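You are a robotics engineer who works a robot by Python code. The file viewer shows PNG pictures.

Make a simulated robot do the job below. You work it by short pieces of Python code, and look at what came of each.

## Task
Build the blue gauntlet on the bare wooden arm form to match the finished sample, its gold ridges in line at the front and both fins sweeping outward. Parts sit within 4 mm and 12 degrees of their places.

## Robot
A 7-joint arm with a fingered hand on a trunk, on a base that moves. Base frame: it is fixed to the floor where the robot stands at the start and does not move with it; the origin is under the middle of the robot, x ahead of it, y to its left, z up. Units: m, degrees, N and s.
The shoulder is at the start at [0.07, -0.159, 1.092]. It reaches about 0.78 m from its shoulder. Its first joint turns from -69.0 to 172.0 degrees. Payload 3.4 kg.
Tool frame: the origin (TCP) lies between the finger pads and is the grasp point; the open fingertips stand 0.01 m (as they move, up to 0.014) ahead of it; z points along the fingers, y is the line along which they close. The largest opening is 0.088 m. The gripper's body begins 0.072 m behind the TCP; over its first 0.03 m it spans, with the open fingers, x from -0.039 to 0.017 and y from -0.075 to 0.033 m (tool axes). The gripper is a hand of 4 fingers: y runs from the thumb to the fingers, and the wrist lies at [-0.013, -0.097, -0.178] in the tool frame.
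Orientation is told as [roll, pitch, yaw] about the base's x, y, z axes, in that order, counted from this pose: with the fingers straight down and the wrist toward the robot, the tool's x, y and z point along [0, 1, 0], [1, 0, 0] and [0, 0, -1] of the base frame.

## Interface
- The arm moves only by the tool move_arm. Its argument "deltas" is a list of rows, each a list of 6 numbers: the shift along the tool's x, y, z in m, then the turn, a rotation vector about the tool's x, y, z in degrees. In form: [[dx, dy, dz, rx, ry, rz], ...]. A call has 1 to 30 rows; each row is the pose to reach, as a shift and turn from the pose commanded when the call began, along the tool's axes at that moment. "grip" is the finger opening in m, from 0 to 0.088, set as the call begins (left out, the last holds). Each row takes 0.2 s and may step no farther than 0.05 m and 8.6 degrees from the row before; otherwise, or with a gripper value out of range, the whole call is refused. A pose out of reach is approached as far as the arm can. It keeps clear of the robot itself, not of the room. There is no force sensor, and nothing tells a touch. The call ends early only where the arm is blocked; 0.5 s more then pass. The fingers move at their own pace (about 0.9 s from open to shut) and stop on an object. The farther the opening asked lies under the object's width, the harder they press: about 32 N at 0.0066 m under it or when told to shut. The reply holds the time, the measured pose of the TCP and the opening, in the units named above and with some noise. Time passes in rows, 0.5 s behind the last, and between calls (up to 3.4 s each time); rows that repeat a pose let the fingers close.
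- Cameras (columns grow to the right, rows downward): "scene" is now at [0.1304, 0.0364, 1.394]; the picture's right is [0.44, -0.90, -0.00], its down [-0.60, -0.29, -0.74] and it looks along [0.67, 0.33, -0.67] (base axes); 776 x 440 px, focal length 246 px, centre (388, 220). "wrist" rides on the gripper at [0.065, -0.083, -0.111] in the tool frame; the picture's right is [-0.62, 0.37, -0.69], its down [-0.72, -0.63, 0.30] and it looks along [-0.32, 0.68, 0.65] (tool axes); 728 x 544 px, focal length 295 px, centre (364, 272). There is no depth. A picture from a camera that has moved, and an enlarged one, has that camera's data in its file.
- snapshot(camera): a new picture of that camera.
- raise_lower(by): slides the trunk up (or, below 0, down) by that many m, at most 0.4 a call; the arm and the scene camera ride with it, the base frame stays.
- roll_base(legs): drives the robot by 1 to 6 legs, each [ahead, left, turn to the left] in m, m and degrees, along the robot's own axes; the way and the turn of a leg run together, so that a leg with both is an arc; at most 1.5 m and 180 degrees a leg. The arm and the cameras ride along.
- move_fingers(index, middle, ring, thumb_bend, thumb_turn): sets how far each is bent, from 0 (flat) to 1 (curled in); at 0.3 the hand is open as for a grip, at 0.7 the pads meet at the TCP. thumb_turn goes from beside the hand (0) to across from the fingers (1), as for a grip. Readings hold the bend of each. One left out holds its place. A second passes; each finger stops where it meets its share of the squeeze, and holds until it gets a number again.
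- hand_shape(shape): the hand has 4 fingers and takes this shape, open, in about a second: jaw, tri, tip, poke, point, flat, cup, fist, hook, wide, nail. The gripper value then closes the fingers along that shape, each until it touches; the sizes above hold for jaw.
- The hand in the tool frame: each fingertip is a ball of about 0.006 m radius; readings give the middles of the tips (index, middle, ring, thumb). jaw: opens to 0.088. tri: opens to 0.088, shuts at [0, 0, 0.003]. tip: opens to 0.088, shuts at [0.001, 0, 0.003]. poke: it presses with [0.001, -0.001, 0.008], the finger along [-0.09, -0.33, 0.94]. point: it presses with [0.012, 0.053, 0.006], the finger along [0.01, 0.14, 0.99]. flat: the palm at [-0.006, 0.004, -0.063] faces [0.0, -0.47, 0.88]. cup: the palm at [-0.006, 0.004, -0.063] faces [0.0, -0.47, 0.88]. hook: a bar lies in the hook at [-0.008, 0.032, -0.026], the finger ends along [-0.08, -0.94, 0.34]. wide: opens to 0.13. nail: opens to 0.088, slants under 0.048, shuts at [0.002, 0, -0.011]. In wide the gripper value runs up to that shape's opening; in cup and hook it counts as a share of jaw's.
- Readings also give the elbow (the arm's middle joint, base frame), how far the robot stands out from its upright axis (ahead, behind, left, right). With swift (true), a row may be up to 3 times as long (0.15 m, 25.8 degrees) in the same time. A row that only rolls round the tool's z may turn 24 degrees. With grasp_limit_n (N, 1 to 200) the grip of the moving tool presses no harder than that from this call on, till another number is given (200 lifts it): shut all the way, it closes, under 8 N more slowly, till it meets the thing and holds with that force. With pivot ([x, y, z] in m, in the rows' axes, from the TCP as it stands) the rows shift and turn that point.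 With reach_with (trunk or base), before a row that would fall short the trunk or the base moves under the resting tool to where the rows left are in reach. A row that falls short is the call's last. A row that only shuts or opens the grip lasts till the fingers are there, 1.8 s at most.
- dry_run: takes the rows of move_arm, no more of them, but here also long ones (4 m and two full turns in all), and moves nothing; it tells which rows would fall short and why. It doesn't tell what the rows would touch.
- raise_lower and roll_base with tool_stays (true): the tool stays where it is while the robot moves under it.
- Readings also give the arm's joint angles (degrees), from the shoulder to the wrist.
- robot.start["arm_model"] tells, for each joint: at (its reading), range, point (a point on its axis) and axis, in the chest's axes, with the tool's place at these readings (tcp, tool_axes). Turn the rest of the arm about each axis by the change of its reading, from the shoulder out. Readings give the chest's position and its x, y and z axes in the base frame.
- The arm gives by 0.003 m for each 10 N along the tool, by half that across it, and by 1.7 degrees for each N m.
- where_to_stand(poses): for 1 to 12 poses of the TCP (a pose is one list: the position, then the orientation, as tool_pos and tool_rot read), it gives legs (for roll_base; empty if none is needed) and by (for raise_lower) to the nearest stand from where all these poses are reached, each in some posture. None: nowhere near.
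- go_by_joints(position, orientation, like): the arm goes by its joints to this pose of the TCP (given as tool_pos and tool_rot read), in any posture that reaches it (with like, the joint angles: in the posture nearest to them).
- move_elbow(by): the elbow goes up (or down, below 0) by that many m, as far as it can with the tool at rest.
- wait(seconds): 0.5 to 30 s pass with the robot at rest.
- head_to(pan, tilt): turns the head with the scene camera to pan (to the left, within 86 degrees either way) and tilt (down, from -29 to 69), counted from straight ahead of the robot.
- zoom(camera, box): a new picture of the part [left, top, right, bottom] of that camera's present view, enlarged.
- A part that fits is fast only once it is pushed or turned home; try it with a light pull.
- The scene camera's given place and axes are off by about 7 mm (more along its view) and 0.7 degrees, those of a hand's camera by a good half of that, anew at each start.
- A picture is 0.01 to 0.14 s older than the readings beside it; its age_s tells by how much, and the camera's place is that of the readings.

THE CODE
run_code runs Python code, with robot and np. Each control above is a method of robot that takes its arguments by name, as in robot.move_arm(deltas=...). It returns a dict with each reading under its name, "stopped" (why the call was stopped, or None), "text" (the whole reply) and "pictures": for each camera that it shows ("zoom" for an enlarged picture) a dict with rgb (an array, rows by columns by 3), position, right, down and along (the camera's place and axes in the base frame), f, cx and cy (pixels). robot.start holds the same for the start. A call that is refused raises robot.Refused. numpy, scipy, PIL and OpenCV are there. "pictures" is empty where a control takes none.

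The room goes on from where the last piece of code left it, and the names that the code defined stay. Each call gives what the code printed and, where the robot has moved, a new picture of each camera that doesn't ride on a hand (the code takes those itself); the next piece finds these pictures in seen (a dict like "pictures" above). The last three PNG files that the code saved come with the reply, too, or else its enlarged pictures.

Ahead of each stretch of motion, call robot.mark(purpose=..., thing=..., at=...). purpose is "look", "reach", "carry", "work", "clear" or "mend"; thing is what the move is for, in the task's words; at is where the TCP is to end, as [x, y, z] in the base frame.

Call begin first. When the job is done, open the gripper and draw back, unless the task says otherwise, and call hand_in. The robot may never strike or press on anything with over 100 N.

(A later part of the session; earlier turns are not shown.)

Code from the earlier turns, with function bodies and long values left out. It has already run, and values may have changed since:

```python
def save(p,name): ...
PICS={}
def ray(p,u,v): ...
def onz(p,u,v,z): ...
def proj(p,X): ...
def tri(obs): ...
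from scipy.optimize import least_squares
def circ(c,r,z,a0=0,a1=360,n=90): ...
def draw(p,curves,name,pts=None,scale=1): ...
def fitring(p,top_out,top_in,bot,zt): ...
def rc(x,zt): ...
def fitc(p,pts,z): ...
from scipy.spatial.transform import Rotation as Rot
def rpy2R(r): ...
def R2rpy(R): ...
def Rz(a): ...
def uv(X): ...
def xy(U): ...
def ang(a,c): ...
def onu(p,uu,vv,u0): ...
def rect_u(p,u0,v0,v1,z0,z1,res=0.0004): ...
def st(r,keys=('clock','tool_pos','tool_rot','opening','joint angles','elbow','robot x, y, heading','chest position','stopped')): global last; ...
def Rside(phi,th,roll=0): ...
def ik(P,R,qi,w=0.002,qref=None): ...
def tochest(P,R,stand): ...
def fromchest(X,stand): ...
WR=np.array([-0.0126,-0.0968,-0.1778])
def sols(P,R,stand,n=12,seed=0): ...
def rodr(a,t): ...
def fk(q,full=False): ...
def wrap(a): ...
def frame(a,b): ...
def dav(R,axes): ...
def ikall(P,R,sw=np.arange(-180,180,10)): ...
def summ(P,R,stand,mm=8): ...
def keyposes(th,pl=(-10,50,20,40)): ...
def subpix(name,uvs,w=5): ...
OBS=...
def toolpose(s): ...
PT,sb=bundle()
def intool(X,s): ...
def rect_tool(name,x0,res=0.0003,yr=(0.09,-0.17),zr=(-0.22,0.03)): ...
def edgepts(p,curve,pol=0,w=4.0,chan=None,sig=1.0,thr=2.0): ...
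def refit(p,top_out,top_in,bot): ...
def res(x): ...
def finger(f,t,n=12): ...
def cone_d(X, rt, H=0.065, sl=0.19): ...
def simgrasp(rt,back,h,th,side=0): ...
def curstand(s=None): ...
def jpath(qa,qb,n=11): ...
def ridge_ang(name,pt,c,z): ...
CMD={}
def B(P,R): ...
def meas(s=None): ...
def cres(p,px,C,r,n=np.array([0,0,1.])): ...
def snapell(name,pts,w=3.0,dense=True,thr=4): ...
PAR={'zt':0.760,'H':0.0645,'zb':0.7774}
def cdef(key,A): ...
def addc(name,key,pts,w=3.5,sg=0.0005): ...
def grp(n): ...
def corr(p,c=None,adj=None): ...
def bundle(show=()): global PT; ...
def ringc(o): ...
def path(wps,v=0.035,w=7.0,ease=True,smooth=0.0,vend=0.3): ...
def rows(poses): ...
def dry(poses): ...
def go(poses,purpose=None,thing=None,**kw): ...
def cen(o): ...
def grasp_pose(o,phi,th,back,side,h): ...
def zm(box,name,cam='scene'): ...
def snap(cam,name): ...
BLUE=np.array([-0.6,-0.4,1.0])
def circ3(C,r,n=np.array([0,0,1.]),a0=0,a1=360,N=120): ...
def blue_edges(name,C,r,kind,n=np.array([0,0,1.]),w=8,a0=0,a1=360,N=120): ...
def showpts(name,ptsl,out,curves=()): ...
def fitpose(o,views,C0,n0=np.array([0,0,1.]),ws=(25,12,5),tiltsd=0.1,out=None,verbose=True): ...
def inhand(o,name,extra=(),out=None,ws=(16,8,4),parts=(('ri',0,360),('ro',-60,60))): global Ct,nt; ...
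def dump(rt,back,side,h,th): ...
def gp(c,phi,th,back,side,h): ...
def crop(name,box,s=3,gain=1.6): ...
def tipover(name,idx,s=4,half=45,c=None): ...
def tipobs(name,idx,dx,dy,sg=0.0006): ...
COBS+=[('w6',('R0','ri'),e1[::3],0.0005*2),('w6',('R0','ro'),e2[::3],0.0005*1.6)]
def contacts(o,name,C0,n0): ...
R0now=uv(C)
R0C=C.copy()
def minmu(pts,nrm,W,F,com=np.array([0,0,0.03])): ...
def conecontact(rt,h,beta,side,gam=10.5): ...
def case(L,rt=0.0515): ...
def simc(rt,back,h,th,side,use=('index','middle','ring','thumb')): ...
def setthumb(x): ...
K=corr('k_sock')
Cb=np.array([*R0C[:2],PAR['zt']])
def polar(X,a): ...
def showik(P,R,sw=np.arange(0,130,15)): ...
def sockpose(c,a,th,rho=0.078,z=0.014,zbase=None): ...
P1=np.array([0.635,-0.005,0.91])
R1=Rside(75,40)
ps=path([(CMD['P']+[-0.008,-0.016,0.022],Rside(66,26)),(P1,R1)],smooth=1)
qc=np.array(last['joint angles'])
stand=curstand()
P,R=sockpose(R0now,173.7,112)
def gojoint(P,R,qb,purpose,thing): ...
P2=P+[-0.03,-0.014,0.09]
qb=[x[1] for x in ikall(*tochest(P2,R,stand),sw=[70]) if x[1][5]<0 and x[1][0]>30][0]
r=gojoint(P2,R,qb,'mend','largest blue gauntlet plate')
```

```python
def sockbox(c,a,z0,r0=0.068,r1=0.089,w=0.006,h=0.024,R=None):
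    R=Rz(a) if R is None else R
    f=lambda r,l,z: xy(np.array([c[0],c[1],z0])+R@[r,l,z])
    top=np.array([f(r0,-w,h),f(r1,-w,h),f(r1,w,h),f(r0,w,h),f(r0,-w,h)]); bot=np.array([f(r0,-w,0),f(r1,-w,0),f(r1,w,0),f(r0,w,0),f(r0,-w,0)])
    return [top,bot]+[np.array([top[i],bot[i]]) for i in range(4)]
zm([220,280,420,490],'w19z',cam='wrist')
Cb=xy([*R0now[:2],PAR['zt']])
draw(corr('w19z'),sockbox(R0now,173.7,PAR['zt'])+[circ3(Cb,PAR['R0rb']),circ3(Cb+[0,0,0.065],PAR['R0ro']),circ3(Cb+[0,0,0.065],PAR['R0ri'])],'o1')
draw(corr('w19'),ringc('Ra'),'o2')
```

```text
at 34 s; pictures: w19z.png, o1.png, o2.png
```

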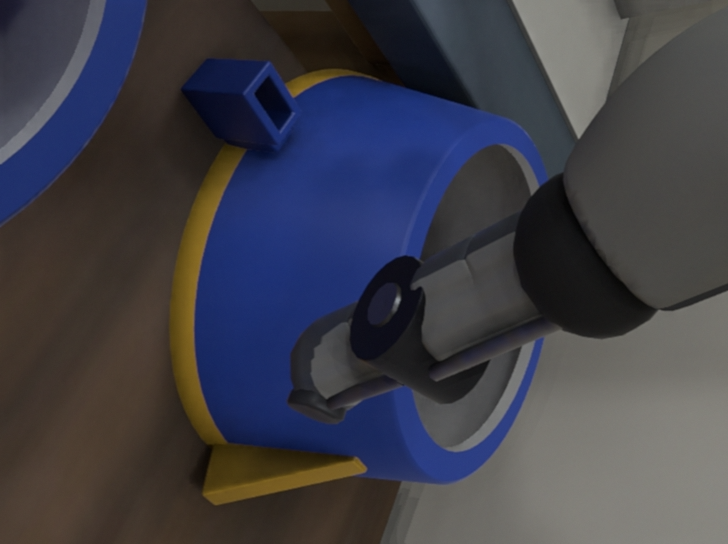

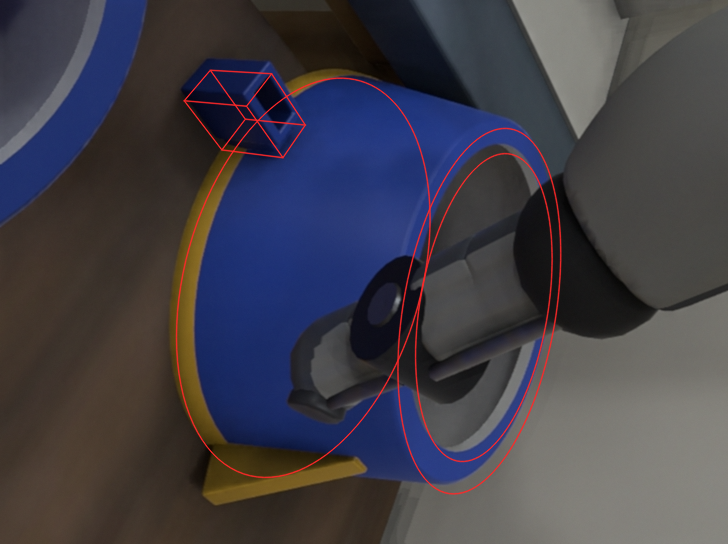

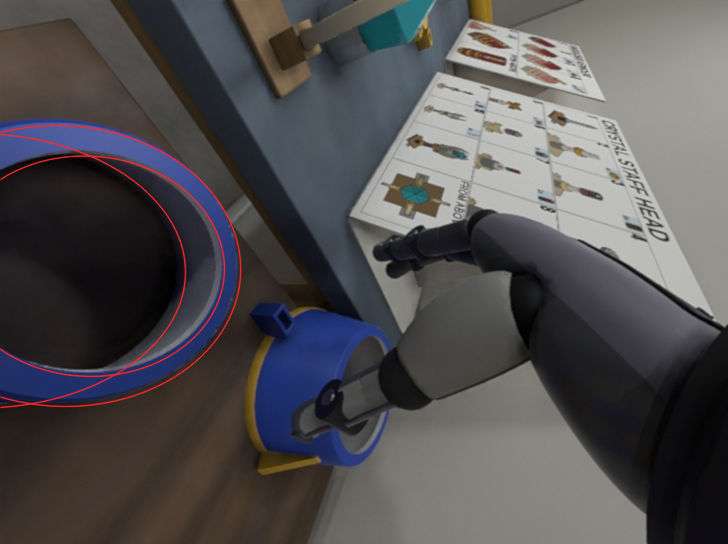

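```python
PAR['Q0x'],PAR['Q0y']=R0C[:2]
_cdef=cdef
def cdef(key,A):
    o,k=key
    if o=='Q0': return np.array([A['Q0x'],A['Q0y'],A['zt']+(0.0005 if k=='rb' else A['H'])]),A['R0'+k]
    return _cdef(key,A)
def autoc(name,key,a0,a1,w,step=8,sg=0.0005):
    e=blue_edges(name,*cdef(key,PAR),key[1],w=w,a0=a0,a1=a1,N=max(6,int((a1-a0)/step)))
    if len(e): COBS.append((name,key,e,sg*np.sqrt(max(1,len(e)/8))))
    return e
E={}
E['w19']=[autoc('w19',('Ra','ri'),-60,200,10),autoc('w19',('Ra','ro'),-60,200,10)]
E['w18z']=[autoc('w18z',('Q0','ri'),0,360,9),autoc('w18z',('Q0','ro'),-10,110,9)]
E['l_hand']=[autoc('l_hand',('Q0','ri'),0,200,5),autoc('l_hand',('Q0','ro'),-10,100,5)]
E['m_hand']=[autoc('m_hand',('Ra','ri'),0,360,4),autoc('m_hand',('Rb','ri'),0,360,4)]
addc('w19z',('Q0','ri'),[(413,395),(422,428),(445,451),(475,446),(505,412),(525,372)],4)
addc('w19z',('Q0','ri'),[(425,245),(440,195),(470,158),(500,145),(525,163),(535,185)],4)
addc('w19z',('Q0','ro'),[(440,483),(470,476),(505,440),(530,390),(541,350)],4)
addc('w19z',('Q0','rb'),[(222,148),(195,195),(176,260),(169,330),(176,390),(195,432)],4)
OBS['q1']=[('w19z',270,61),('k_sock',317,251),('m_hand',301,250)]
OBS['q2']=[('w19z',244,94),('k_sock',389,243),('m_hand',317,249)]
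OBS['q3']=[('w19z',182,90),('k_sock',428,318),('m_hand',326,264)]
OBS['q4']=[('w19z',207,59),('k_sock',356,326),('m_hand',309,266)]
for k in ('w19','w18z'): showpts(k,E[k],'e_'+k)
bundle(['q1','q2','q3','q4'])
R0now=cen('Q0'); print(R0now)
Cb=xy([*R0now[:2],PAR['zt']]); sa=ang(uv(PT['q1']+PT['q2']+PT['q3']+PT['q4'])/4,R0now); print(sa)
draw(corr('w19z'),sockbox(R0now,sa,PAR['zt'])+ringc('Q0'),'o1')
```

```text
rms 0.57 max 6.1
scene [ 7.5 -0.7  7. ] [ 0.13  0.37 -0.43]
wrist [-3.5  3.3  5.6] [-0.21 -0.09 -0.03]
{'zt': 0.7592, 'H': 0.0654, 'zb': 0.7791, 'R0ro': 0.0513, 'R0ri': 0.0437, 'R0rb': 0.0644, 'Rbro': 0.0466, 'Rbri': 0.0387, 'Rbrb': 0.0592, 'Raro': 0.0416, 'Rari': 0.0337, 'Rarb': 0.0542, 'R3ro': 0.0371, 'R3ri': 0.0285, 'R3rb': 0.0489, 'Fr0': 0.0481, 'Fz0': 0.0635, 'Fr1': 0.0427, 'Fz1': 0.1168, 'Fr2': 0.0378, 'Fz2': 0.1694, 'Fr3': 0.0329, 'Fz3': 0.222, 'Fr4': 0.0274, 'Fz4': 0.2349, 'Fr5': 0.0192, 'Fz5': 0.2441}
R0 [0.6829 0.0166] sd 0.4 0.6
Rb [ 0.5117 -0.1222] sd 0.5 0.5
Ra [0.5026 0.0177] sd 0.4 0.5
R3 [ 0.6762 -0.1333] sd 0.6 0.6
F [ 0.5589 -0.2966] sd 0.8 0.5
sd zt 0.000853188809406149
q1 [0.5951 0.0742 0.7898]
q2 [0.5947 0.0632 0.7882]
q3 [0.5954 0.0632 0.7644]
q4 [0.5978 0.0757 0.7629]
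[0.68686575 0.06066638 0.        ]
174.7321355159611
at 34 s; pictures: e_w19.png, e_w18z.png, o1.png
```

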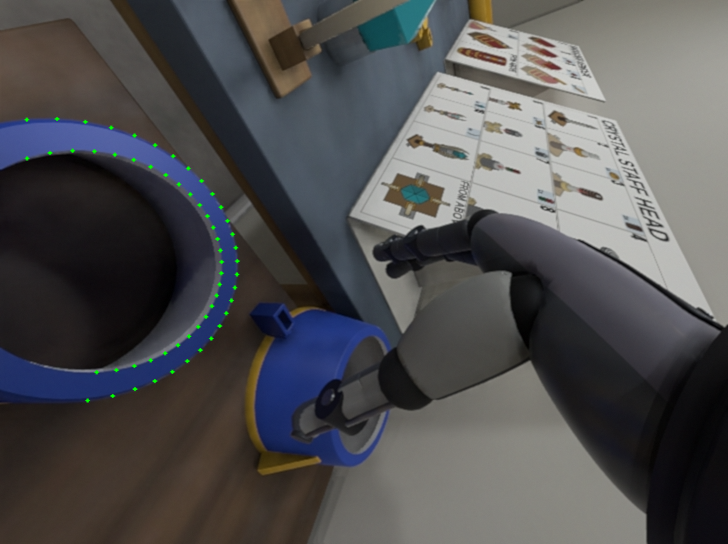

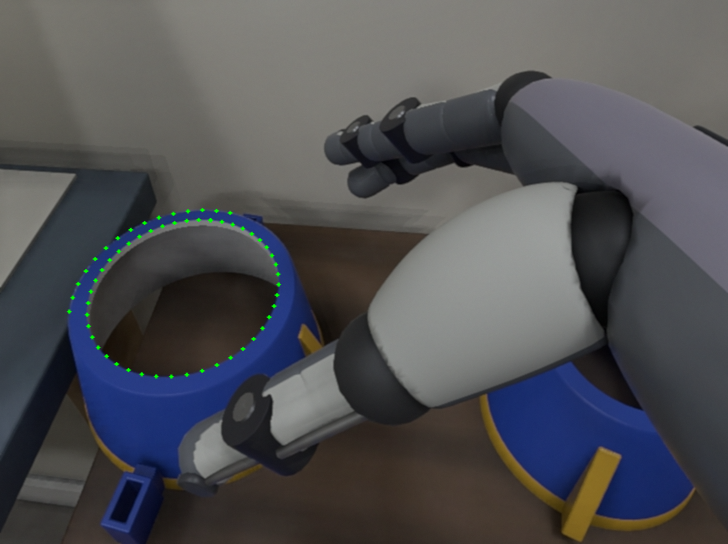

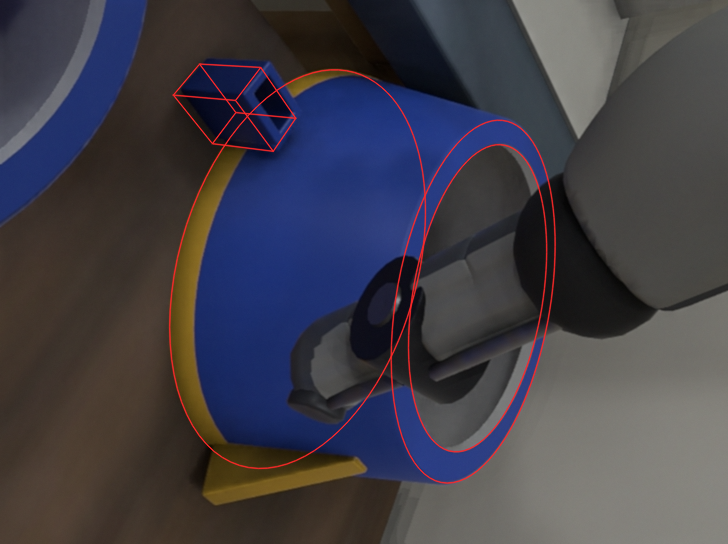

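```python
sa=174.8
GS=sockpose(R0now,sa,112,rho=0.0818,z=0.0205)
ps=path([(GS[0]+[-0.012,-0.002,0.035],GS[1]),GS],v=0.022,smooth=1); dry(ps)
r=go(ps,'mend','largest blue gauntlet plate',grip=0.036,grasp_limit_n=200); print(r['fingertips'])
zm([220,200,520,500],'w20z',cam='wrist'); zm([255,235,335,300],'n_hand')
Pm,Rm=toolpose(last); ft=np.array(r['fingertips'])
for t in ft[[0,1,3]]: print((Rz(-sa)@(uv(Pm+Rm@t)-[*R0now[:2],PAR['zt']])).round(4))
draw(corr('w20z'),sockbox(R0now,sa,PAR['zt']+0.0045,0.070,0.092,h=0.025)+ringc('Q0'),'o1',pts=ft@Rm.T+Pm)
```

```text
7 rows: every row is in reach
fingertips at the last pose, as now bent (base frame): [[0.324, 0.524, 0.775], [0.334, 0.533, 0.78], [0.367, 0.488, 0.83], [0.395, 0.454, 0.779]]
clock: 35.8; opening: 0.0358; joint angles: [88.5, 6.0, 64.4, 65.3, -76.8, -23.7, -38.4]; stopped: None
at [0.6055 0.0689 0.7804] err mm [0.1 0.8 0.7] deg [ 0.08 -0.21 -0.1 ] elbow [ 0.37 -0.23  1.06]
[[0.0067, 0.0244, 0.0036], [-0.0072, 0.0239, 0.0028], [-0.0206, -0.0056, -0.0456], [-0.0013, -0.0253, 0.0017]]
[ 0.0865 -0.0252  0.0154]
[ 0.074  -0.0247  0.0214]
[0.0799 0.0245 0.0201]
at 36 s; pictures: scene, w20z.png, n_hand.png, o1.png
```

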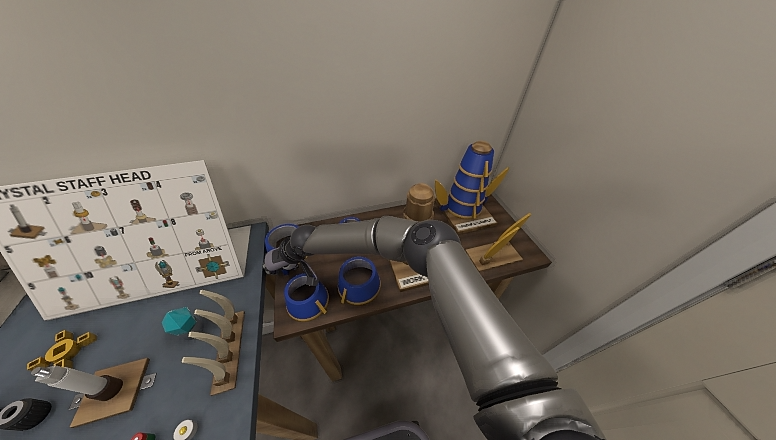

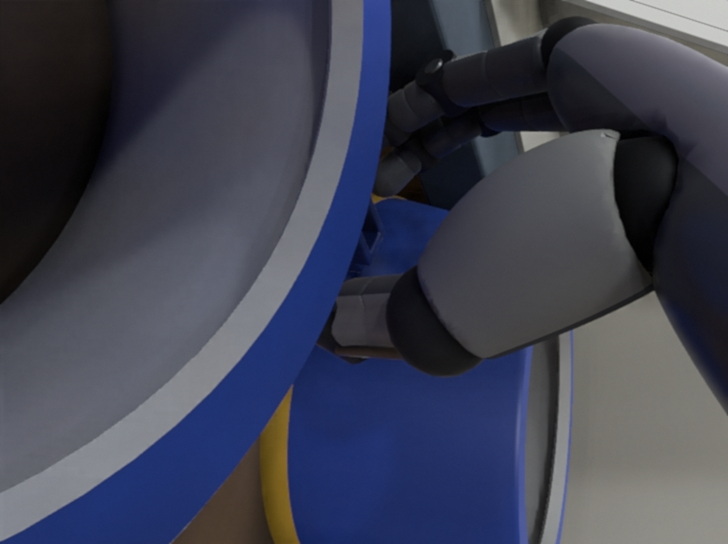

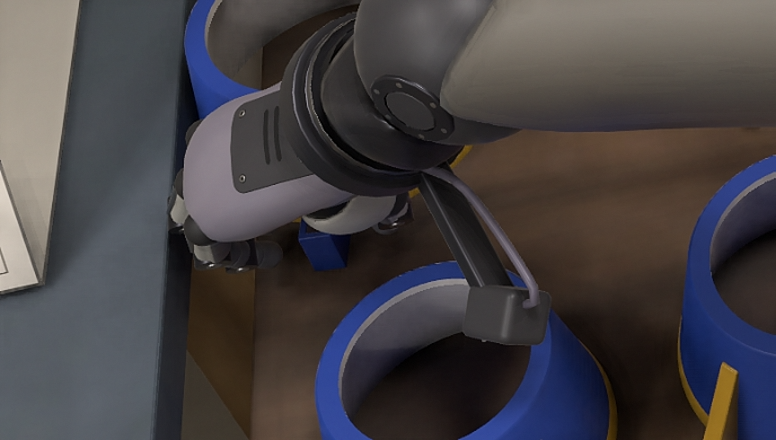

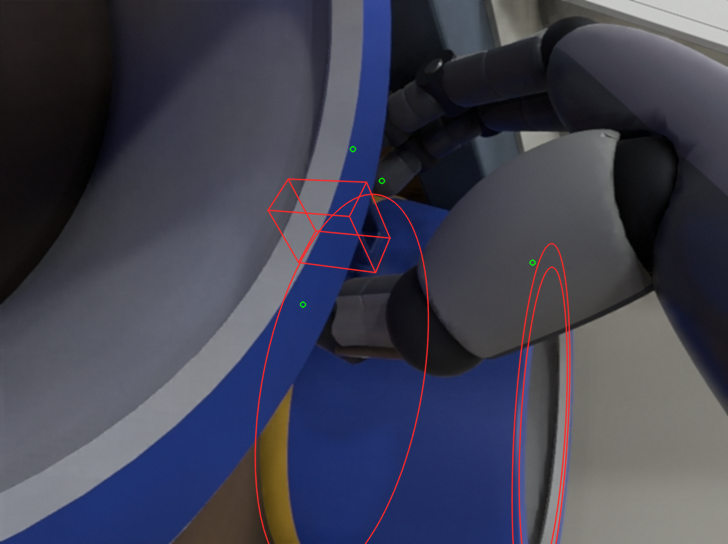

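```python
r=go([GS],grip=0.0); print(r['fingertips'],r['bend'])
ps=path([(GS[0]+[0,-0.006,0.002],GS[1]),(GS[0]+[0,-0.022,0.016],GS[1])],v=0.008,smooth=1); 
r=go(ps,'carry','largest blue gauntlet plate'); print(r['fingertips'],r['bend'])
zm([200,200,540,544],'w21z',cam='wrist'); zm([255,215,345,300],'o_hand')
```

```text
clock: 38.0; opening: 0.0054; joint angles: [88.5, 6.0, 64.4, 65.3, -76.9, -23.7, -38.3]; stopped: None
at [0.6055 0.0687 0.7803] err mm [0.1 0.6 0.6] deg [ 0.2  -0.02 -0.2 ] elbow [ 0.37 -0.23  1.06]
[[0.0072, 0.0073, 0.0025], [-0.007, 0.0078, 0.0027], [-0.021, -0.0059, -0.0509], [0.0004, -0.012, 0.0026]] [0.69, 0.7, 0.99, 0.63, 1.0]
clock: 39.7; opening: 0.0054; joint angles: [89.5, 11.1, 66.7, 70.1, -79.0, -25.6, -38.2]; stopped: None
at [0.6049 0.0455 0.7969] err mm [-0.5 -0.6  1.2] deg [ 0.1  -0.01 -0.2 ] elbow [ 0.37 -0.25  1.07]
[[0.0072, 0.0073, 0.0025], [-0.0066, 0.0075, 0.003], [-0.0203, -0.0044, -0.0548], [0.0004, -0.012, 0.0026]] [0.69, 0.69, 1.0, 0.63, 1.0]
at 40 s; pictures: scene, w21z.png, o_hand.png
```

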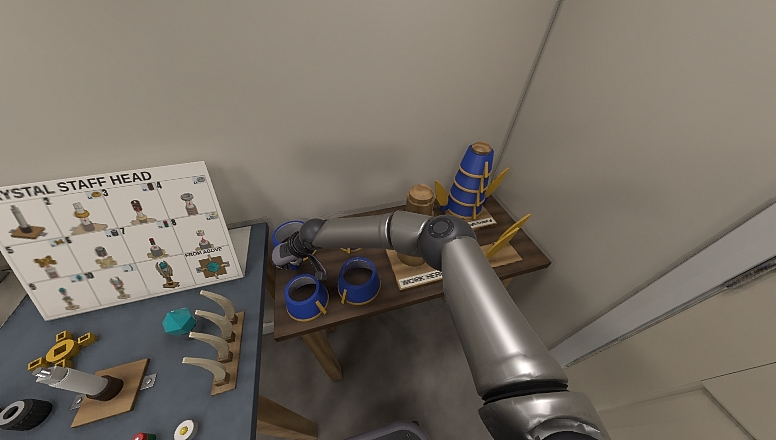

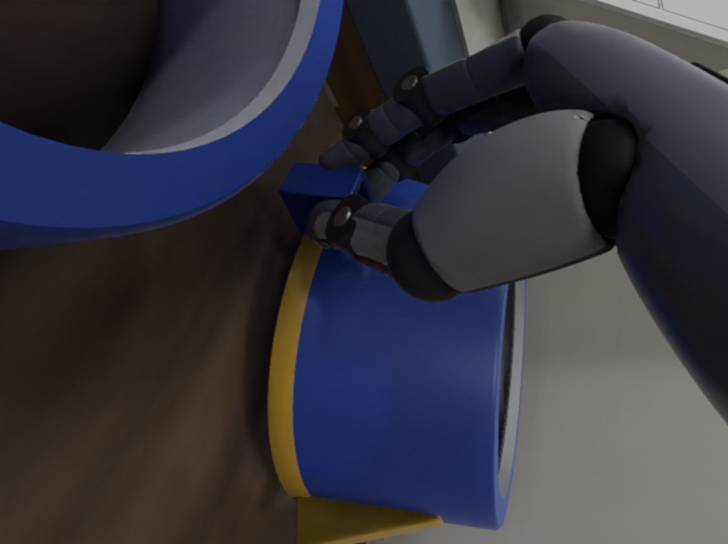

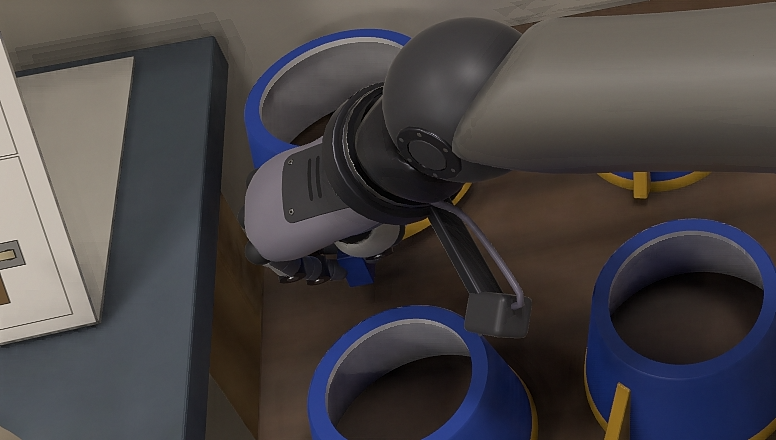

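```python
GOLD=np.array([0.6,0.5,-1.1])
def curve_edges(name,C,r,n,a0,a1,chan,sgn,w,N=None,thr=8):
    """sgn=+1: channel rises going outward from the circle's projected centre"""
    p=corr(name); cv_=circ3(C,r,n,a0,a1,N or max(8,int((a1-a0)/4)))
    q=proj(p,cv_); t=np.gradient(q,axis=0); nn=np.stack([t[:,1],-t[:,0]],1)
    qf=proj(p,circ3(C,r,n,0,360,60)); tf=np.gradient(qf,axis=0); outw=np.sign(np.sum(np.stack([tf[:,1],-tf[:,0]],1)*(qf-qf.mean(0))))
    return edgepts(p,cv_,pol=outw*sgn,w=w,chan=chan,thr=thr)[0]
def rgeo(o,kind):
    if kind=='ri': return PAR[o+'ri'],0.0,BLUE,1
    if kind=='ro': return PAR[o+'ro'],0.0,BLUE,-1
    if kind=='rb': return PAR[o+'rb'],PAR['H']-0.0005,GOLD,-1
def fitpose(o,views,C0,n0=np.array([0,0,1.]),ws=(25,12,5),tiltsd=0.1,out=None,verbose=True,Csd=None):
    C=np.array(C0,float); n=np.array(n0,float); n/=np.linalg.norm(n)
    for w in ws:
        E=[]
        for nm,parts in views:
            for kind,a0,a1 in parts:
                sc=PICS[nm]['f']/np.linalg.norm(C-PICS[nm]['position'])/3000; r,dz,ch,sg=rgeo(o,kind)
                pts=curve_edges(nm,C-n*dz,r,n,a0,a1,ch,sg,max(3,round(w*sc)))
                if len(pts): E.append((nm,corr(nm),r,dz,pts))
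        def res(x):
            nn=np.array([x[3],x[4],1.]); nn/=np.linalg.norm(nn)
            return np.concatenate([cres(p,pts,x[:3]-nn*dz,r,nn)/0.0003 for _,p,r,dz,pts in E]+[(x[3:5]-n0[:2]/n0[2])/tiltsd*3]+([(x[:3]-C0)/Csd] if Csd else []))
        s=least_squares(res,[*C,n[0]/n[2],n[1]/n[2]],loss='cauchy',x_scale=0.01); C=s.x[:3]; n=np.array([*s.x[3:5],1]); n/=np.linalg.norm(n)
    if verbose: print(o,'top',uv(C).round(4),'tilt(u,v) deg',np.degrees(uv(n)[:2]).round(1),'med res',np.median(np.abs(s.fun)).round(2),'n',len(s.fun))
    if out:
        for i,(nm,_) in enumerate(views): showpts(nm,[e[4] for e in E if e[0]==nm],out+str(i),[circ3(C,PAR[o+'ri'],n),circ3(C,PAR[o+'ro'],n),circ3(C-n*PAR['H'],PAR[o+'rb'],n)])
    return C,n
C0=xy(R0now+[0,-0.025,PAR['zt']+0.065+0.016])
C,n=fitpose('R0',[('w21z',[('rb',195,255),('ro',-40,30),('ri',-40,30)]),('o_hand',[('ri',-10,120),('ro',-10,110)])],C0,ws=(25,15,8,4),out='o')
Ct=intool(C,last); nt=toolpose(last)[1].T@n; print(Ct.round(4),nt.round(3))
```

```text
R0 top [0.7016 0.0428 0.8255] tilt(u,v) deg [6.3 3.9] med res 0.39 n 92
[-0.1003  0.0065  0.0097] [-0.467  0.079 -0.881]
at 40 s; pictures: o0.png, o1.png
```

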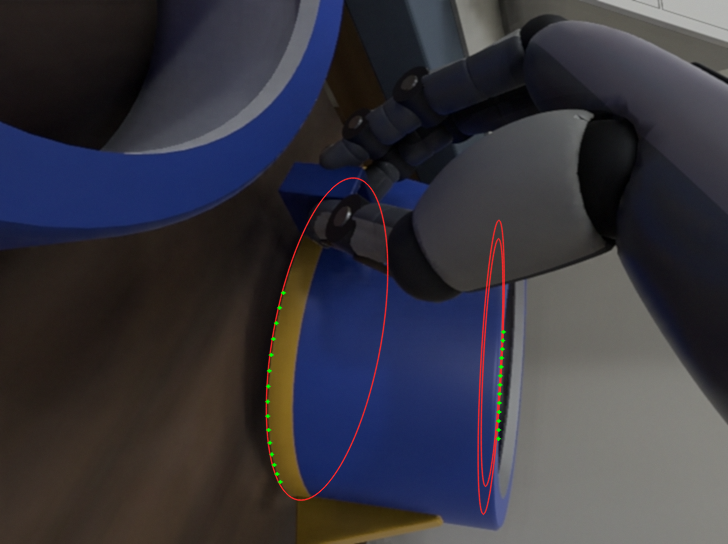

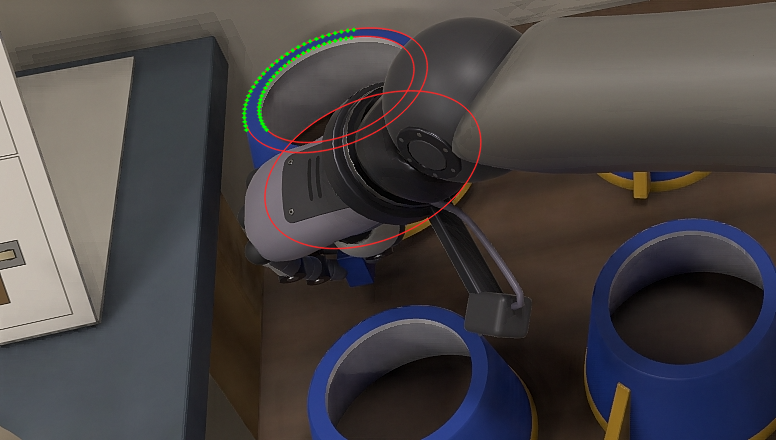

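```python
def fitpts(o,items,C0,n0=np.array([0,0,1.]),out=None):
    """items: (picture, kind, pixels)"""
    E=[(nm,corr(nm),*rgeo(o,k)[:2],np.array(p,float)) for nm,k,p in items]
    def pres(p,pts,C,r,n):
        q=proj(p,circ3(C,r,n,N=721)); d=np.linalg.norm(pts[:,None]-q[None],axis=2); k=np.clip(d.argmin(1),1,719); t=q[k+1]-q[k-1]; t/=np.linalg.norm(t,axis=1)[:,None]; e=pts-q[k]
        return (e[:,0]*t[:,1]-e[:,1]*t[:,0])*np.linalg.norm(C-p['position'])/p['f']
    def res(x):
        nn=np.array([x[3],x[4],1.]); nn/=np.linalg.norm(nn); return np.concatenate([pres(p,pts,x[:3]-nn*dz,r,nn)/0.0003 for _,p,r,dz,pts in E])
    s=least_squares(res,[*C0,n0[0]/n0[2],n0[1]/n0[2]],loss='soft_l1',x_scale=0.01,diff_step=1e-5); C=s.x[:3]; n=np.array([*s.x[3:5],1]); n/=np.linalg.norm(n)
    print(o,'top',uv(C).round(4),'tilt(u,v) deg',np.degrees(uv(n)[:2]).round(1),'med res',np.median(np.abs(s.fun)).round(2),'max',np.abs(s.fun).max().round(1))
    if out:
        for i,nm in enumerate(dict.fromkeys(e[0] for e in E)): showpts(nm,[e[4] for e in E if e[0]==nm],out+str(i),[circ3(C,PAR[o+'ri'],n),circ3(C,PAR[o+'ro'],n),circ3(C-n*PAR['H'],PAR[o+'rb'],n)])
    return C,n
items=[('w21z','rb',snapell('w21z',[(298,250),(283,292),(270,350),(268,410),(274,462),(286,492)])),
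 ('w21z','ro',snapell('w21z',[(526,290),(524,360),(518,430),(510,490)])),
 ('w21z','ri',snapell('w21z',[(508,290),(504,350),(500,420),(498,460)])),
 ('o_hand','ro',snapell('o_hand',[(245,115),(252,88),(275,60),(315,37),(360,29),(395,32)])),
 ('o_hand','ri',snapell('o_hand',[(280,142),(263,128),(260,100),(280,70),(320,46),(360,38),(395,41)]))]
C,n=fitpts('R0',items,C0,out='o')
Ct=intool(C,last); nt=toolpose(last)[1].T@n; print(Ct.round(4),nt.round(3))
print('lowest rim point above table', C[2]-PAR['H']*n[2]-PAR['R0rb']*np.hypot(*n[:2])-PAR['zt'])
```

```text
R0 top [0.6904 0.0392 0.8348] tilt(u,v) deg [5.1 2.1] med res 0.6 max 6.4
[-0.0937  0.0019 -0.003 ] [-0.451  0.046 -0.891]
lowest rim point above table 0.004335740664755505
at 40 s; pictures: o0.png, o1.png
```

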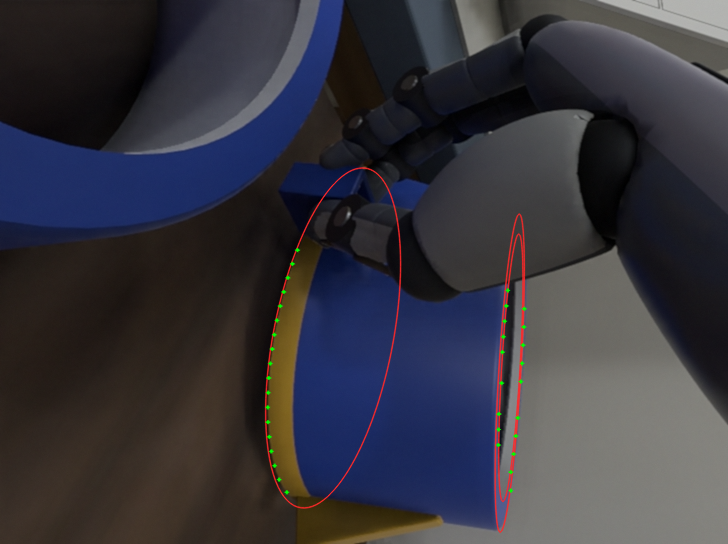

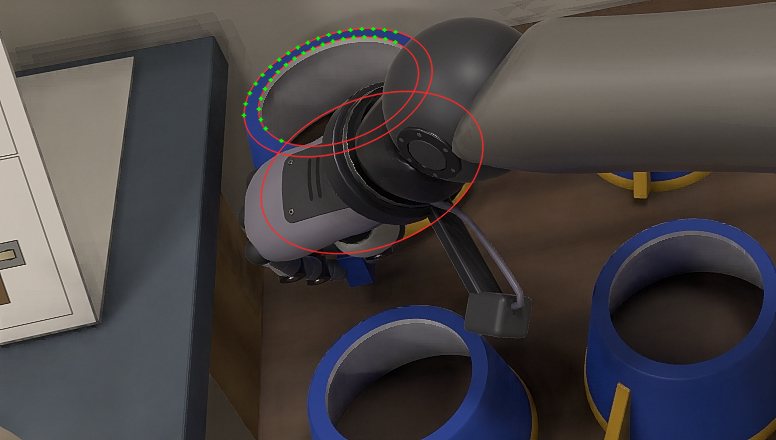

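```python
def level(R,nt):
    n=R@nt; ax=np.cross(n,[0,0,1.]); s=np.linalg.norm(ax); return Rot.from_rotvec(ax/s*np.arcsin(s)).as_matrix()@R if s>1e-9 else R
Rl=level(CMD['R'],nt)
ps=path([(CMD['P']+[-0.005,-0.012,0.055],Rl)],v=0.016,w=2); print(len(ps))
r=go(ps,'carry','largest blue gauntlet plate'); print(r['fingertips'],r['bend'])
zm([200,200,540,544],'w22z',cam='wrist'); zm([255,200,345,285],'p_hand')
Pm,Rm=toolpose(last); C=Pm+Rm@Ct; n=Rm@nt
def ringcurves(o,C,n): return [circ3(C,PAR[o+'ri'],n),circ3(C,PAR[o+'ro'],n),circ3(C-n*PAR['H'],PAR[o+'rb'],n)]
draw(corr('w22z'),ringcurves('R0',C,n),'o1'); draw(corr('p_hand'),ringcurves('R0',C,n),'o2')
```

```text
6
clock: 41.2; opening: 0.0054; joint angles: [99.8, 16.5, 62.3, 82.3, -85.1, -20.8, -27.2]; stopped: None
at [0.6006 0.0331 0.8513] err mm [ 0.2 -1.   0.6] deg [-0.21  0.17 -0.2 ] elbow [ 0.36 -0.28  1.12]
[[0.0072, 0.0073, 0.0025], [-0.0066, 0.0075, 0.003], [-0.0203, -0.0044, -0.0548], [0.0004, -0.012, 0.0026]] [0.69, 0.69, 1.0, 0.63, 1.0]
at 41 s; pictures: scene, p_hand.png, o1.png, o2.png
```

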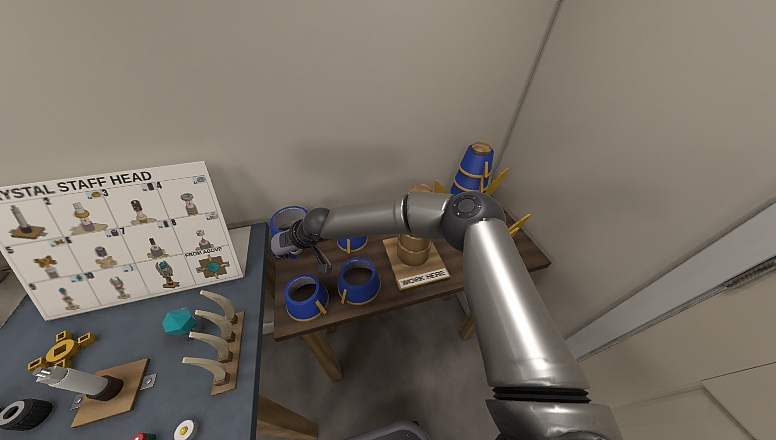

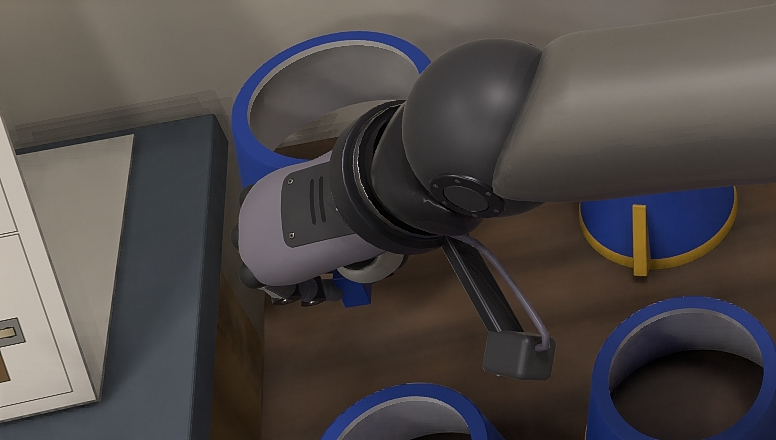

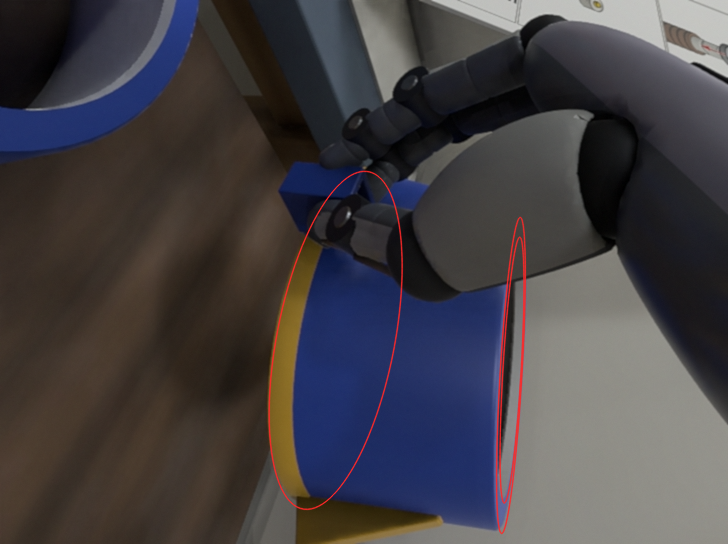

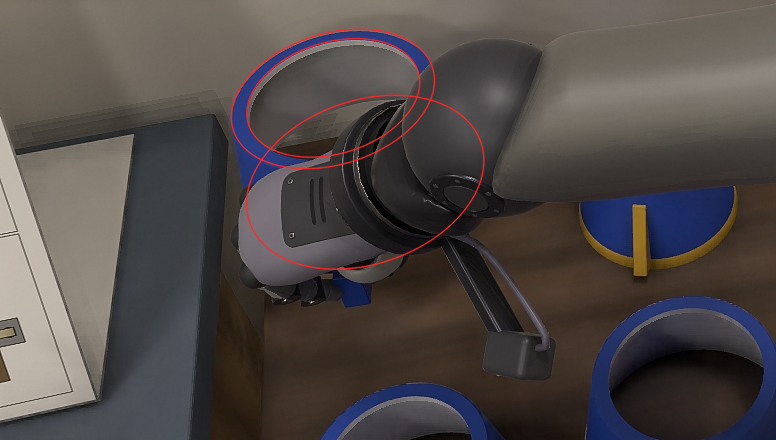

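```python
def ringframe(Ct,nt,ref):
    e=np.array(ref)-Ct; e-=nt*(e@nt); e/=np.linalg.norm(e); return np.stack([e,np.cross(nt,e),nt],1)
RF=ringframe(Ct,nt,[0,-0.0022,0.003])
def holdpose(c,ztop,a):
    R=Rz(a)@RF.T; return np.array([c[0],c[1],ztop])-R@Ct,R
Pm,Rm=meas(); a_now=np.degrees(np.arctan2(*(Rm@RF[:,0])[1::-1])); print(a_now,Pm+Rm@Ct)
Fc=cen('F'); ZT=PAR['zb']+PAR['Fz5']; print(Fc,ZT)
wps=[holdpose([0.665,-0.01],0.99,160),holdpose([0.62,-0.12],1.095,128),holdpose([0.575,-0.25],ZT+0.065+0.026,98),holdpose(Fc,ZT+0.065+0.012,90)]
ps=path(wps,v=0.032,w=6,smooth=1); dry(ps)
for P,R in ps: print((P+R@Ct).round(3),end=' ')
```

```text
176.05674944257092 [0.68267266 0.02552245 0.89614028]
[ 0.5589172  -0.29658449  0.        ] 1.0232459185394567
17 rows: every row is in reach
fingertips at the last pose, as now bent (base frame): [[0.54, 0.275, 1.05], [0.549, 0.266, 1.056], [0.529, 0.265, 1.114], [0.531, 0.257, 1.053]]
[0.68  0.023 0.91 ] [0.676 0.015 0.935] [0.671 0.002 0.966] [ 0.664 -0.013  0.995] [ 0.656 -0.03   1.019] [ 0.648 -0.049  1.043] [ 0.639 -0.07   1.065] [ 0.63  -0.093  1.082] [ 0.622 -0.115  1.094] [ 0.613 -0.138  1.1  ] [ 0.605 -0.163  1.105] [ 0.596 -0.189  1.11 ] [ 0.587 -0.216  1.113] [ 0.578 -0.243  1.114] [ 0.568 -0.27   1.11 ] [ 0.562 -0.288  1.104] [ 0.559 -0.297  1.1  ]
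at 41 s; pictures: scene
```

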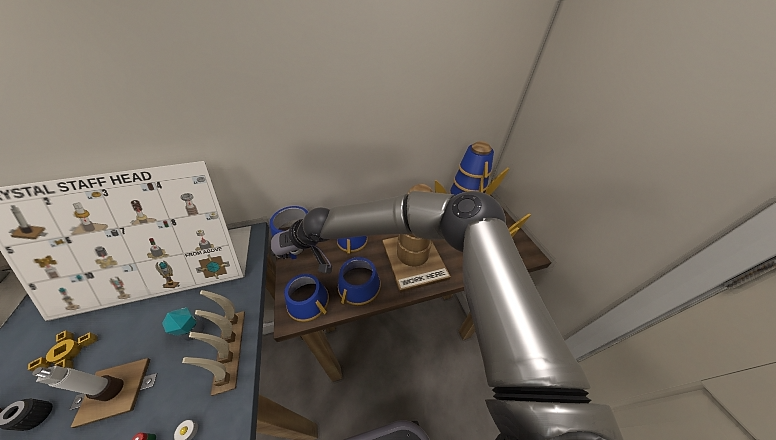

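```python
r=go(ps,'carry','largest blue gauntlet plate'); print(r['fingertips'])
snap('wrist','w23'); zm([375,130,495,240],'q_top')
def formcurves(c=None):
    c=np.array([PAR['Fx'],PAR['Fy']]) if c is None else c
    return [circ3(np.array([*c[:2],PAR['zb']+PAR['Fz%d'%i]]),PAR['Fr%d'%i]) for i in range(6)]
Pm,Rm=toolpose(last); C=Pm+Rm@Ct; n=Rm@nt
draw(corr('w23'),ringcurves('R0',C,n)+formcurves(),'o1'); draw(corr('q_top'),ringcurves('R0',C,n)+formcurves(),'o2')
```

```text
clock: 45.2; opening: 0.0054; joint angles: [141.3, 30.7, 49.7, 103.2, -97.9, -73.4, 56.4]; stopped: None
at [ 0.562  -0.2148  1.0556] err mm [ 1.  -0.5  0.4] deg [0.16 0.22 0.06] elbow [ 0.25 -0.35  1.27]
[[0.0072, 0.0073, 0.0025], [-0.0068, 0.0075, 0.0036], [-0.0203, -0.0044, -0.0548], [0.0013, -0.0119, 0.0027]]
at 45 s; pictures: scene, q_top.png, o1.png, o2.png
```

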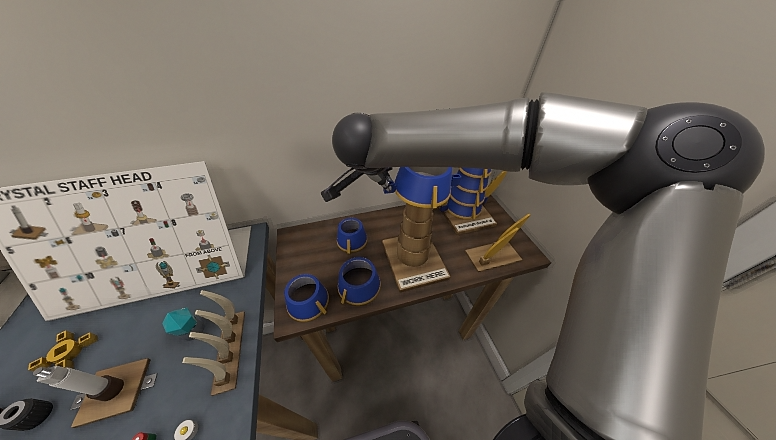

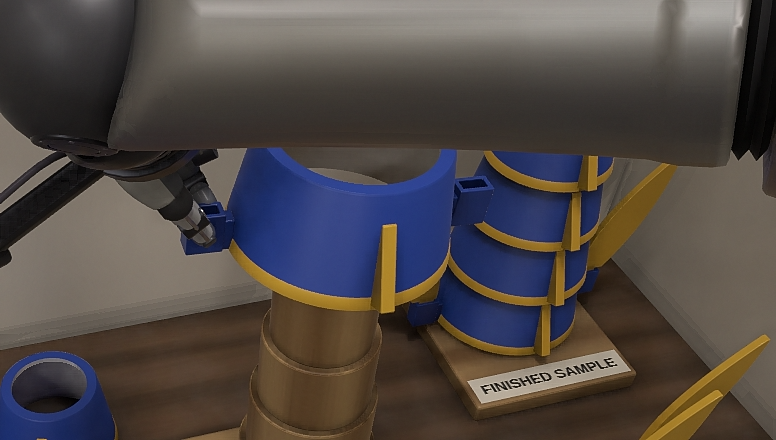

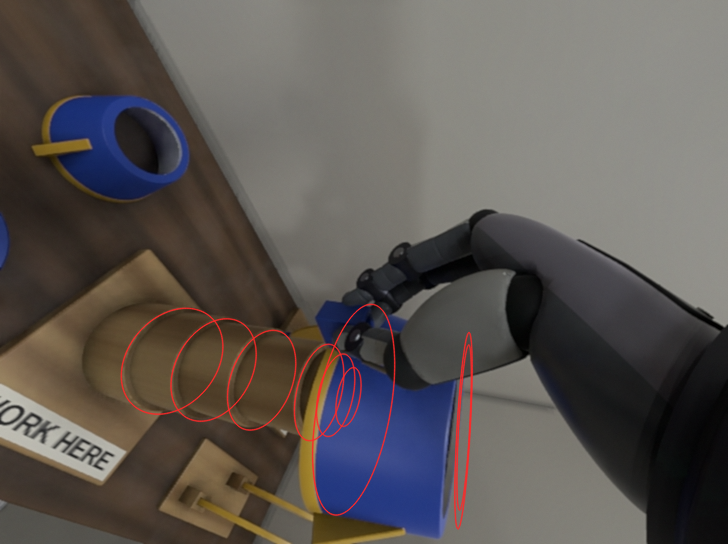

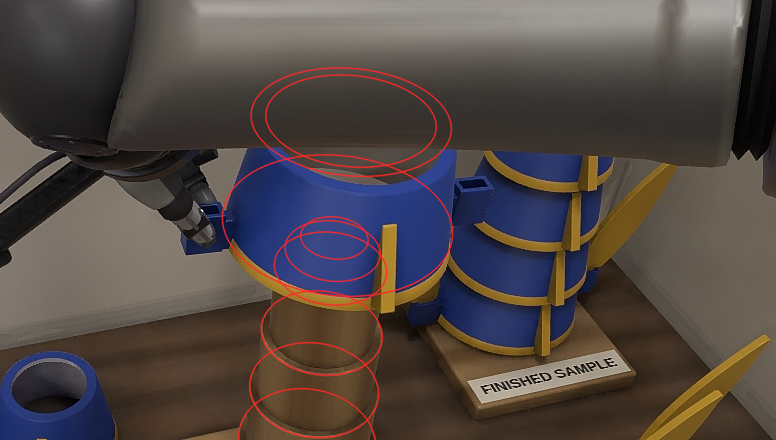

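```python
zm([240,280,480,544],'w23z',cam='wrist'); zm([385,160,470,215],'q_ring'); zm([60,270,340,480],'w23f',cam='wrist')
```

```text
at 45 s; pictures: w23z.png, q_ring.png, w23f.png
```

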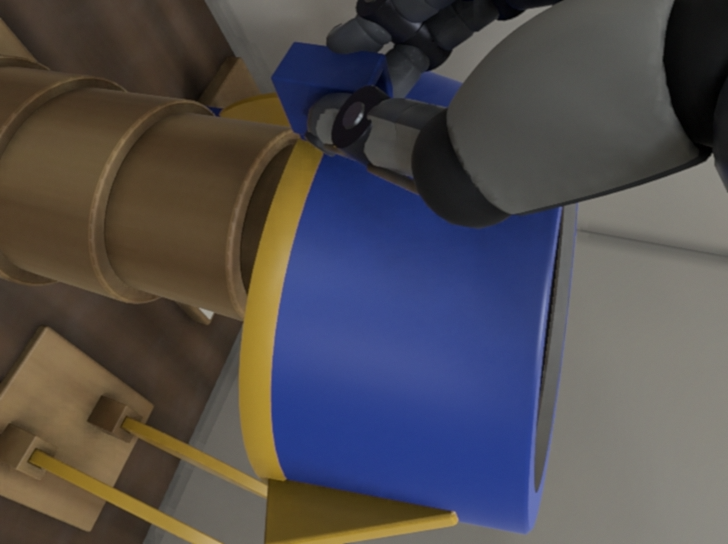

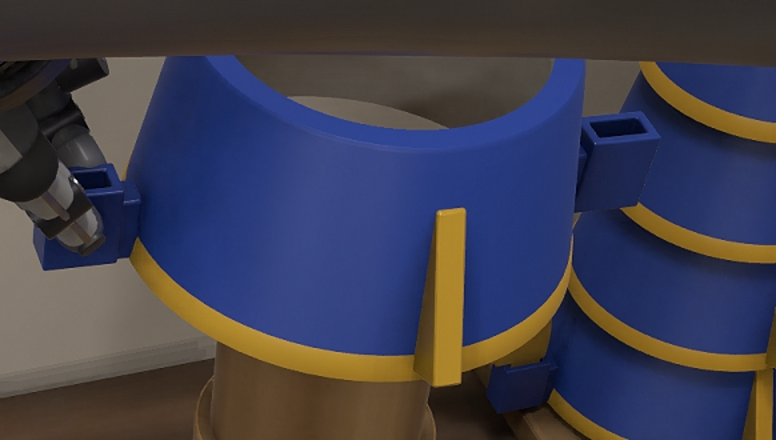

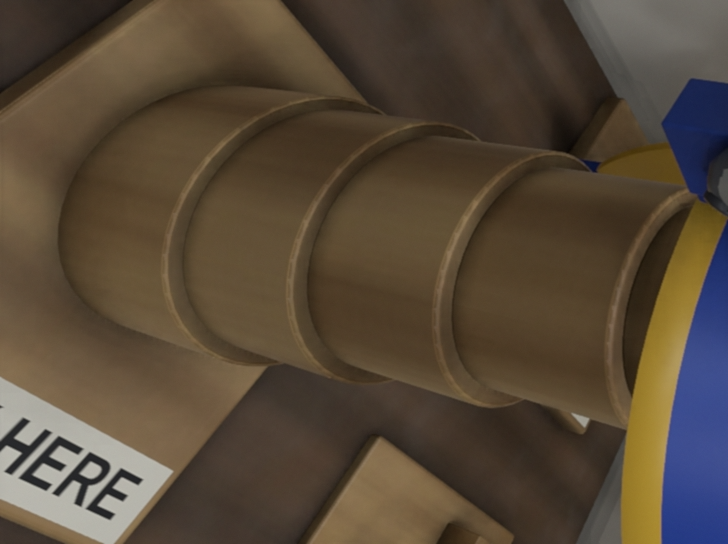

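```python
addc('w23f',('F',(0,None)),[(180,93),(120,120),(75,165),(62,215),(60,250),(75,290),(115,322)],4)
addc('w23f',('F',(1,0)),[(280,118),(230,145),(195,195),(186,240),(188,285),(205,322),(235,348)],3)
addc('w23f',('F',(2,1)),[(395,141),(350,168),(320,215),(310,265),(312,305),(328,345),(355,368)],3)
addc('w23f',('F',(3,2)),[(525,172),(490,198),(463,245),(455,290),(456,335),(470,375),(495,394)],3)
addc('w23f',('F',(4,3)),[(685,207),(660,230),(635,272),(624,320),(624,360)],3)
OBS['wTR'].append(('w23f',*subpix('w23f',(173,472))))
autoc('w23',('R3','ri'),0,360,4)
bundle()
draw(corr('w23f'),formcurves(),'o2')
items=[('w23z','rb',snapell('w23z',[(297,143),(275,195),(255,265),(242,340),(240,410),(250,462)])),
 ('w23z','ri',snapell('w23z',[(562,210),(555,280),(545,350),(538,420),(535,470)])),
 ('w23z','ro',snapell('w23z',[(578,215),(574,280),(566,360),(554,430),(542,490)])),
 ('q_ring','ri',snapell('q_ring',[(240,60),(270,87),(320,113),(400,130),(470,126),(525,103),(552,68)])),
 ('q_ring','rb',snapell('q_ring',[(135,272),(160,303),(215,343),(290,371),(370,381),(410,380)])),
 ('q_ring','rb',snapell('q_ring',[(470,372),(520,350),(550,320)]))]
C,n=fitpts('R0',items,C+xy([0,-0.005,-0.01]),xy([0,-0.1,1]),out='o')
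print((toolpose(last)[1].T@n).round(3),nt.round(3))
```

```text
rms 0.57 max 6.7
scene [ 7.1 -1.2  6.9] [ 0.07  0.39 -0.43]
wrist [-3.3  3.2  5.8] [-0.32 -0.15 -0.01]
{'zt': 0.7592, 'H': 0.0653, 'zb': 0.7779, 'R0ro': 0.0513, 'R0ri': 0.0437, 'R0rb': 0.0645, 'Rbro': 0.0466, 'Rbri': 0.0387, 'Rbrb': 0.0592, 'Raro': 0.0416, 'Rari': 0.0337, 'Rarb': 0.0543, 'R3ro': 0.0371, 'R3ri': 0.0285, 'R3rb': 0.049, 'Fr0': 0.0481, 'Fz0': 0.0634, 'Fr1': 0.0425, 'Fz1': 0.1168, 'Fr2': 0.0379, 'Fz2': 0.1698, 'Fr3': 0.033, 'Fz3': 0.2224, 'Fr4': 0.0275, 'Fz4': 0.2354, 'Fr5': 0.0192, 'Fz5': 0.2447}
R0 [0.6828 0.0168] sd 0.4 0.6
Rb [ 0.5117 -0.122 ] sd 0.5 0.4
Ra [0.5026 0.0179] sd 0.4 0.5
R3 [ 0.676 -0.133] sd 0.5 0.5
F [ 0.5599 -0.2969] sd 0.6 0.4
sd zt 0.0007736153938892248
R0 top [ 0.5537 -0.2986  1.0949] tilt(u,v) deg [-1.4 -3.1] med res 0.42 max 1.3
[-0.498  0.018 -0.867] [-0.451  0.046 -0.891]
at 45 s; pictures: o2.png, o0.png, o1.png
```

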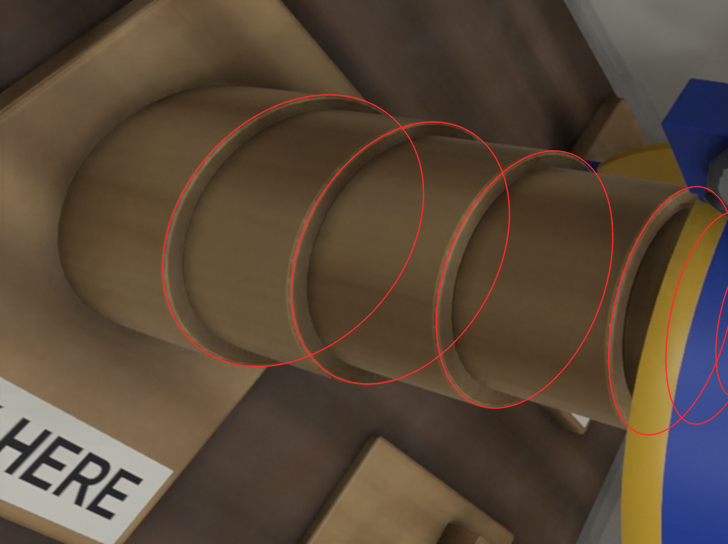

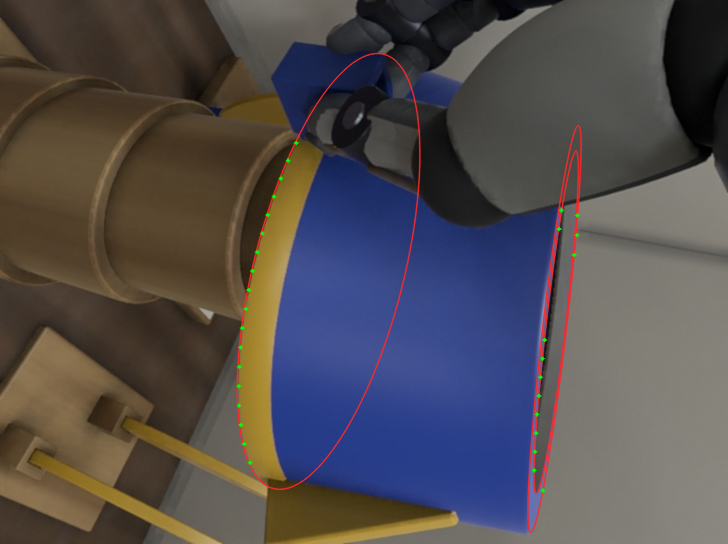

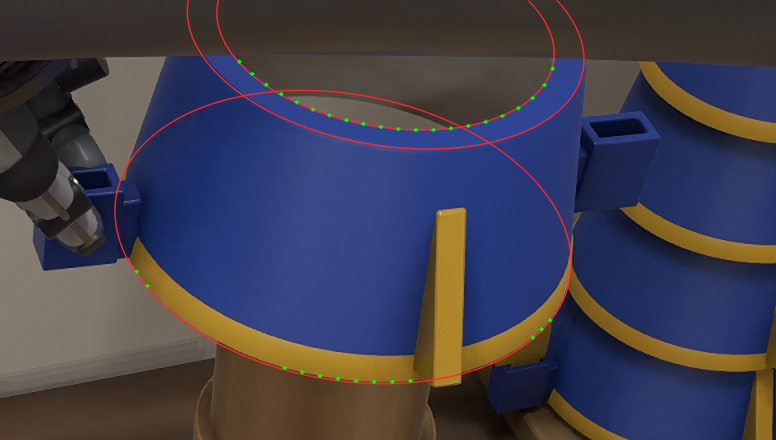

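```python
def onplane(p,u,v,X0,n):
    o,d=ray(p,u,v); return o+d*((X0-o)@n)/(d@n)
Q=corr('q_ring'); Xr=onplane(Q,447,386,C-n*PAR['H'],n); d=uv(Xr-(C-n*PAR['H'])); print('ridge dir',np.degrees(np.arctan2(d[1],d[0]))%360,np.linalg.norm(d))
Xs=onplane(Q,620,126,C-n*(PAR['H']-0.029),n); d2=uv(Xs-C+n*(PAR['H']-0.029)); print('far socket',np.degrees(np.arctan2(d2[1],d2[0]))%360,np.linalg.norm(d2))
Ct=intool(C,last); nt=toolpose(last)[1].T@n; RF=ringframe(Ct,nt,[0.0,-0.0022,0.003]); Pm,Rm=meas(); print('by hand',np.degrees(np.arctan2(*(Rm@RF[:,0])[1::-1])))
Fc=cen('F')
```

```text
ridge dir 182.03356174968405 0.06764716761417827
far socket 264.2772432459521 0.07574319109707016
by hand 86.37649135629829
at 45 s; pictures: none, as the robot has not moved
```

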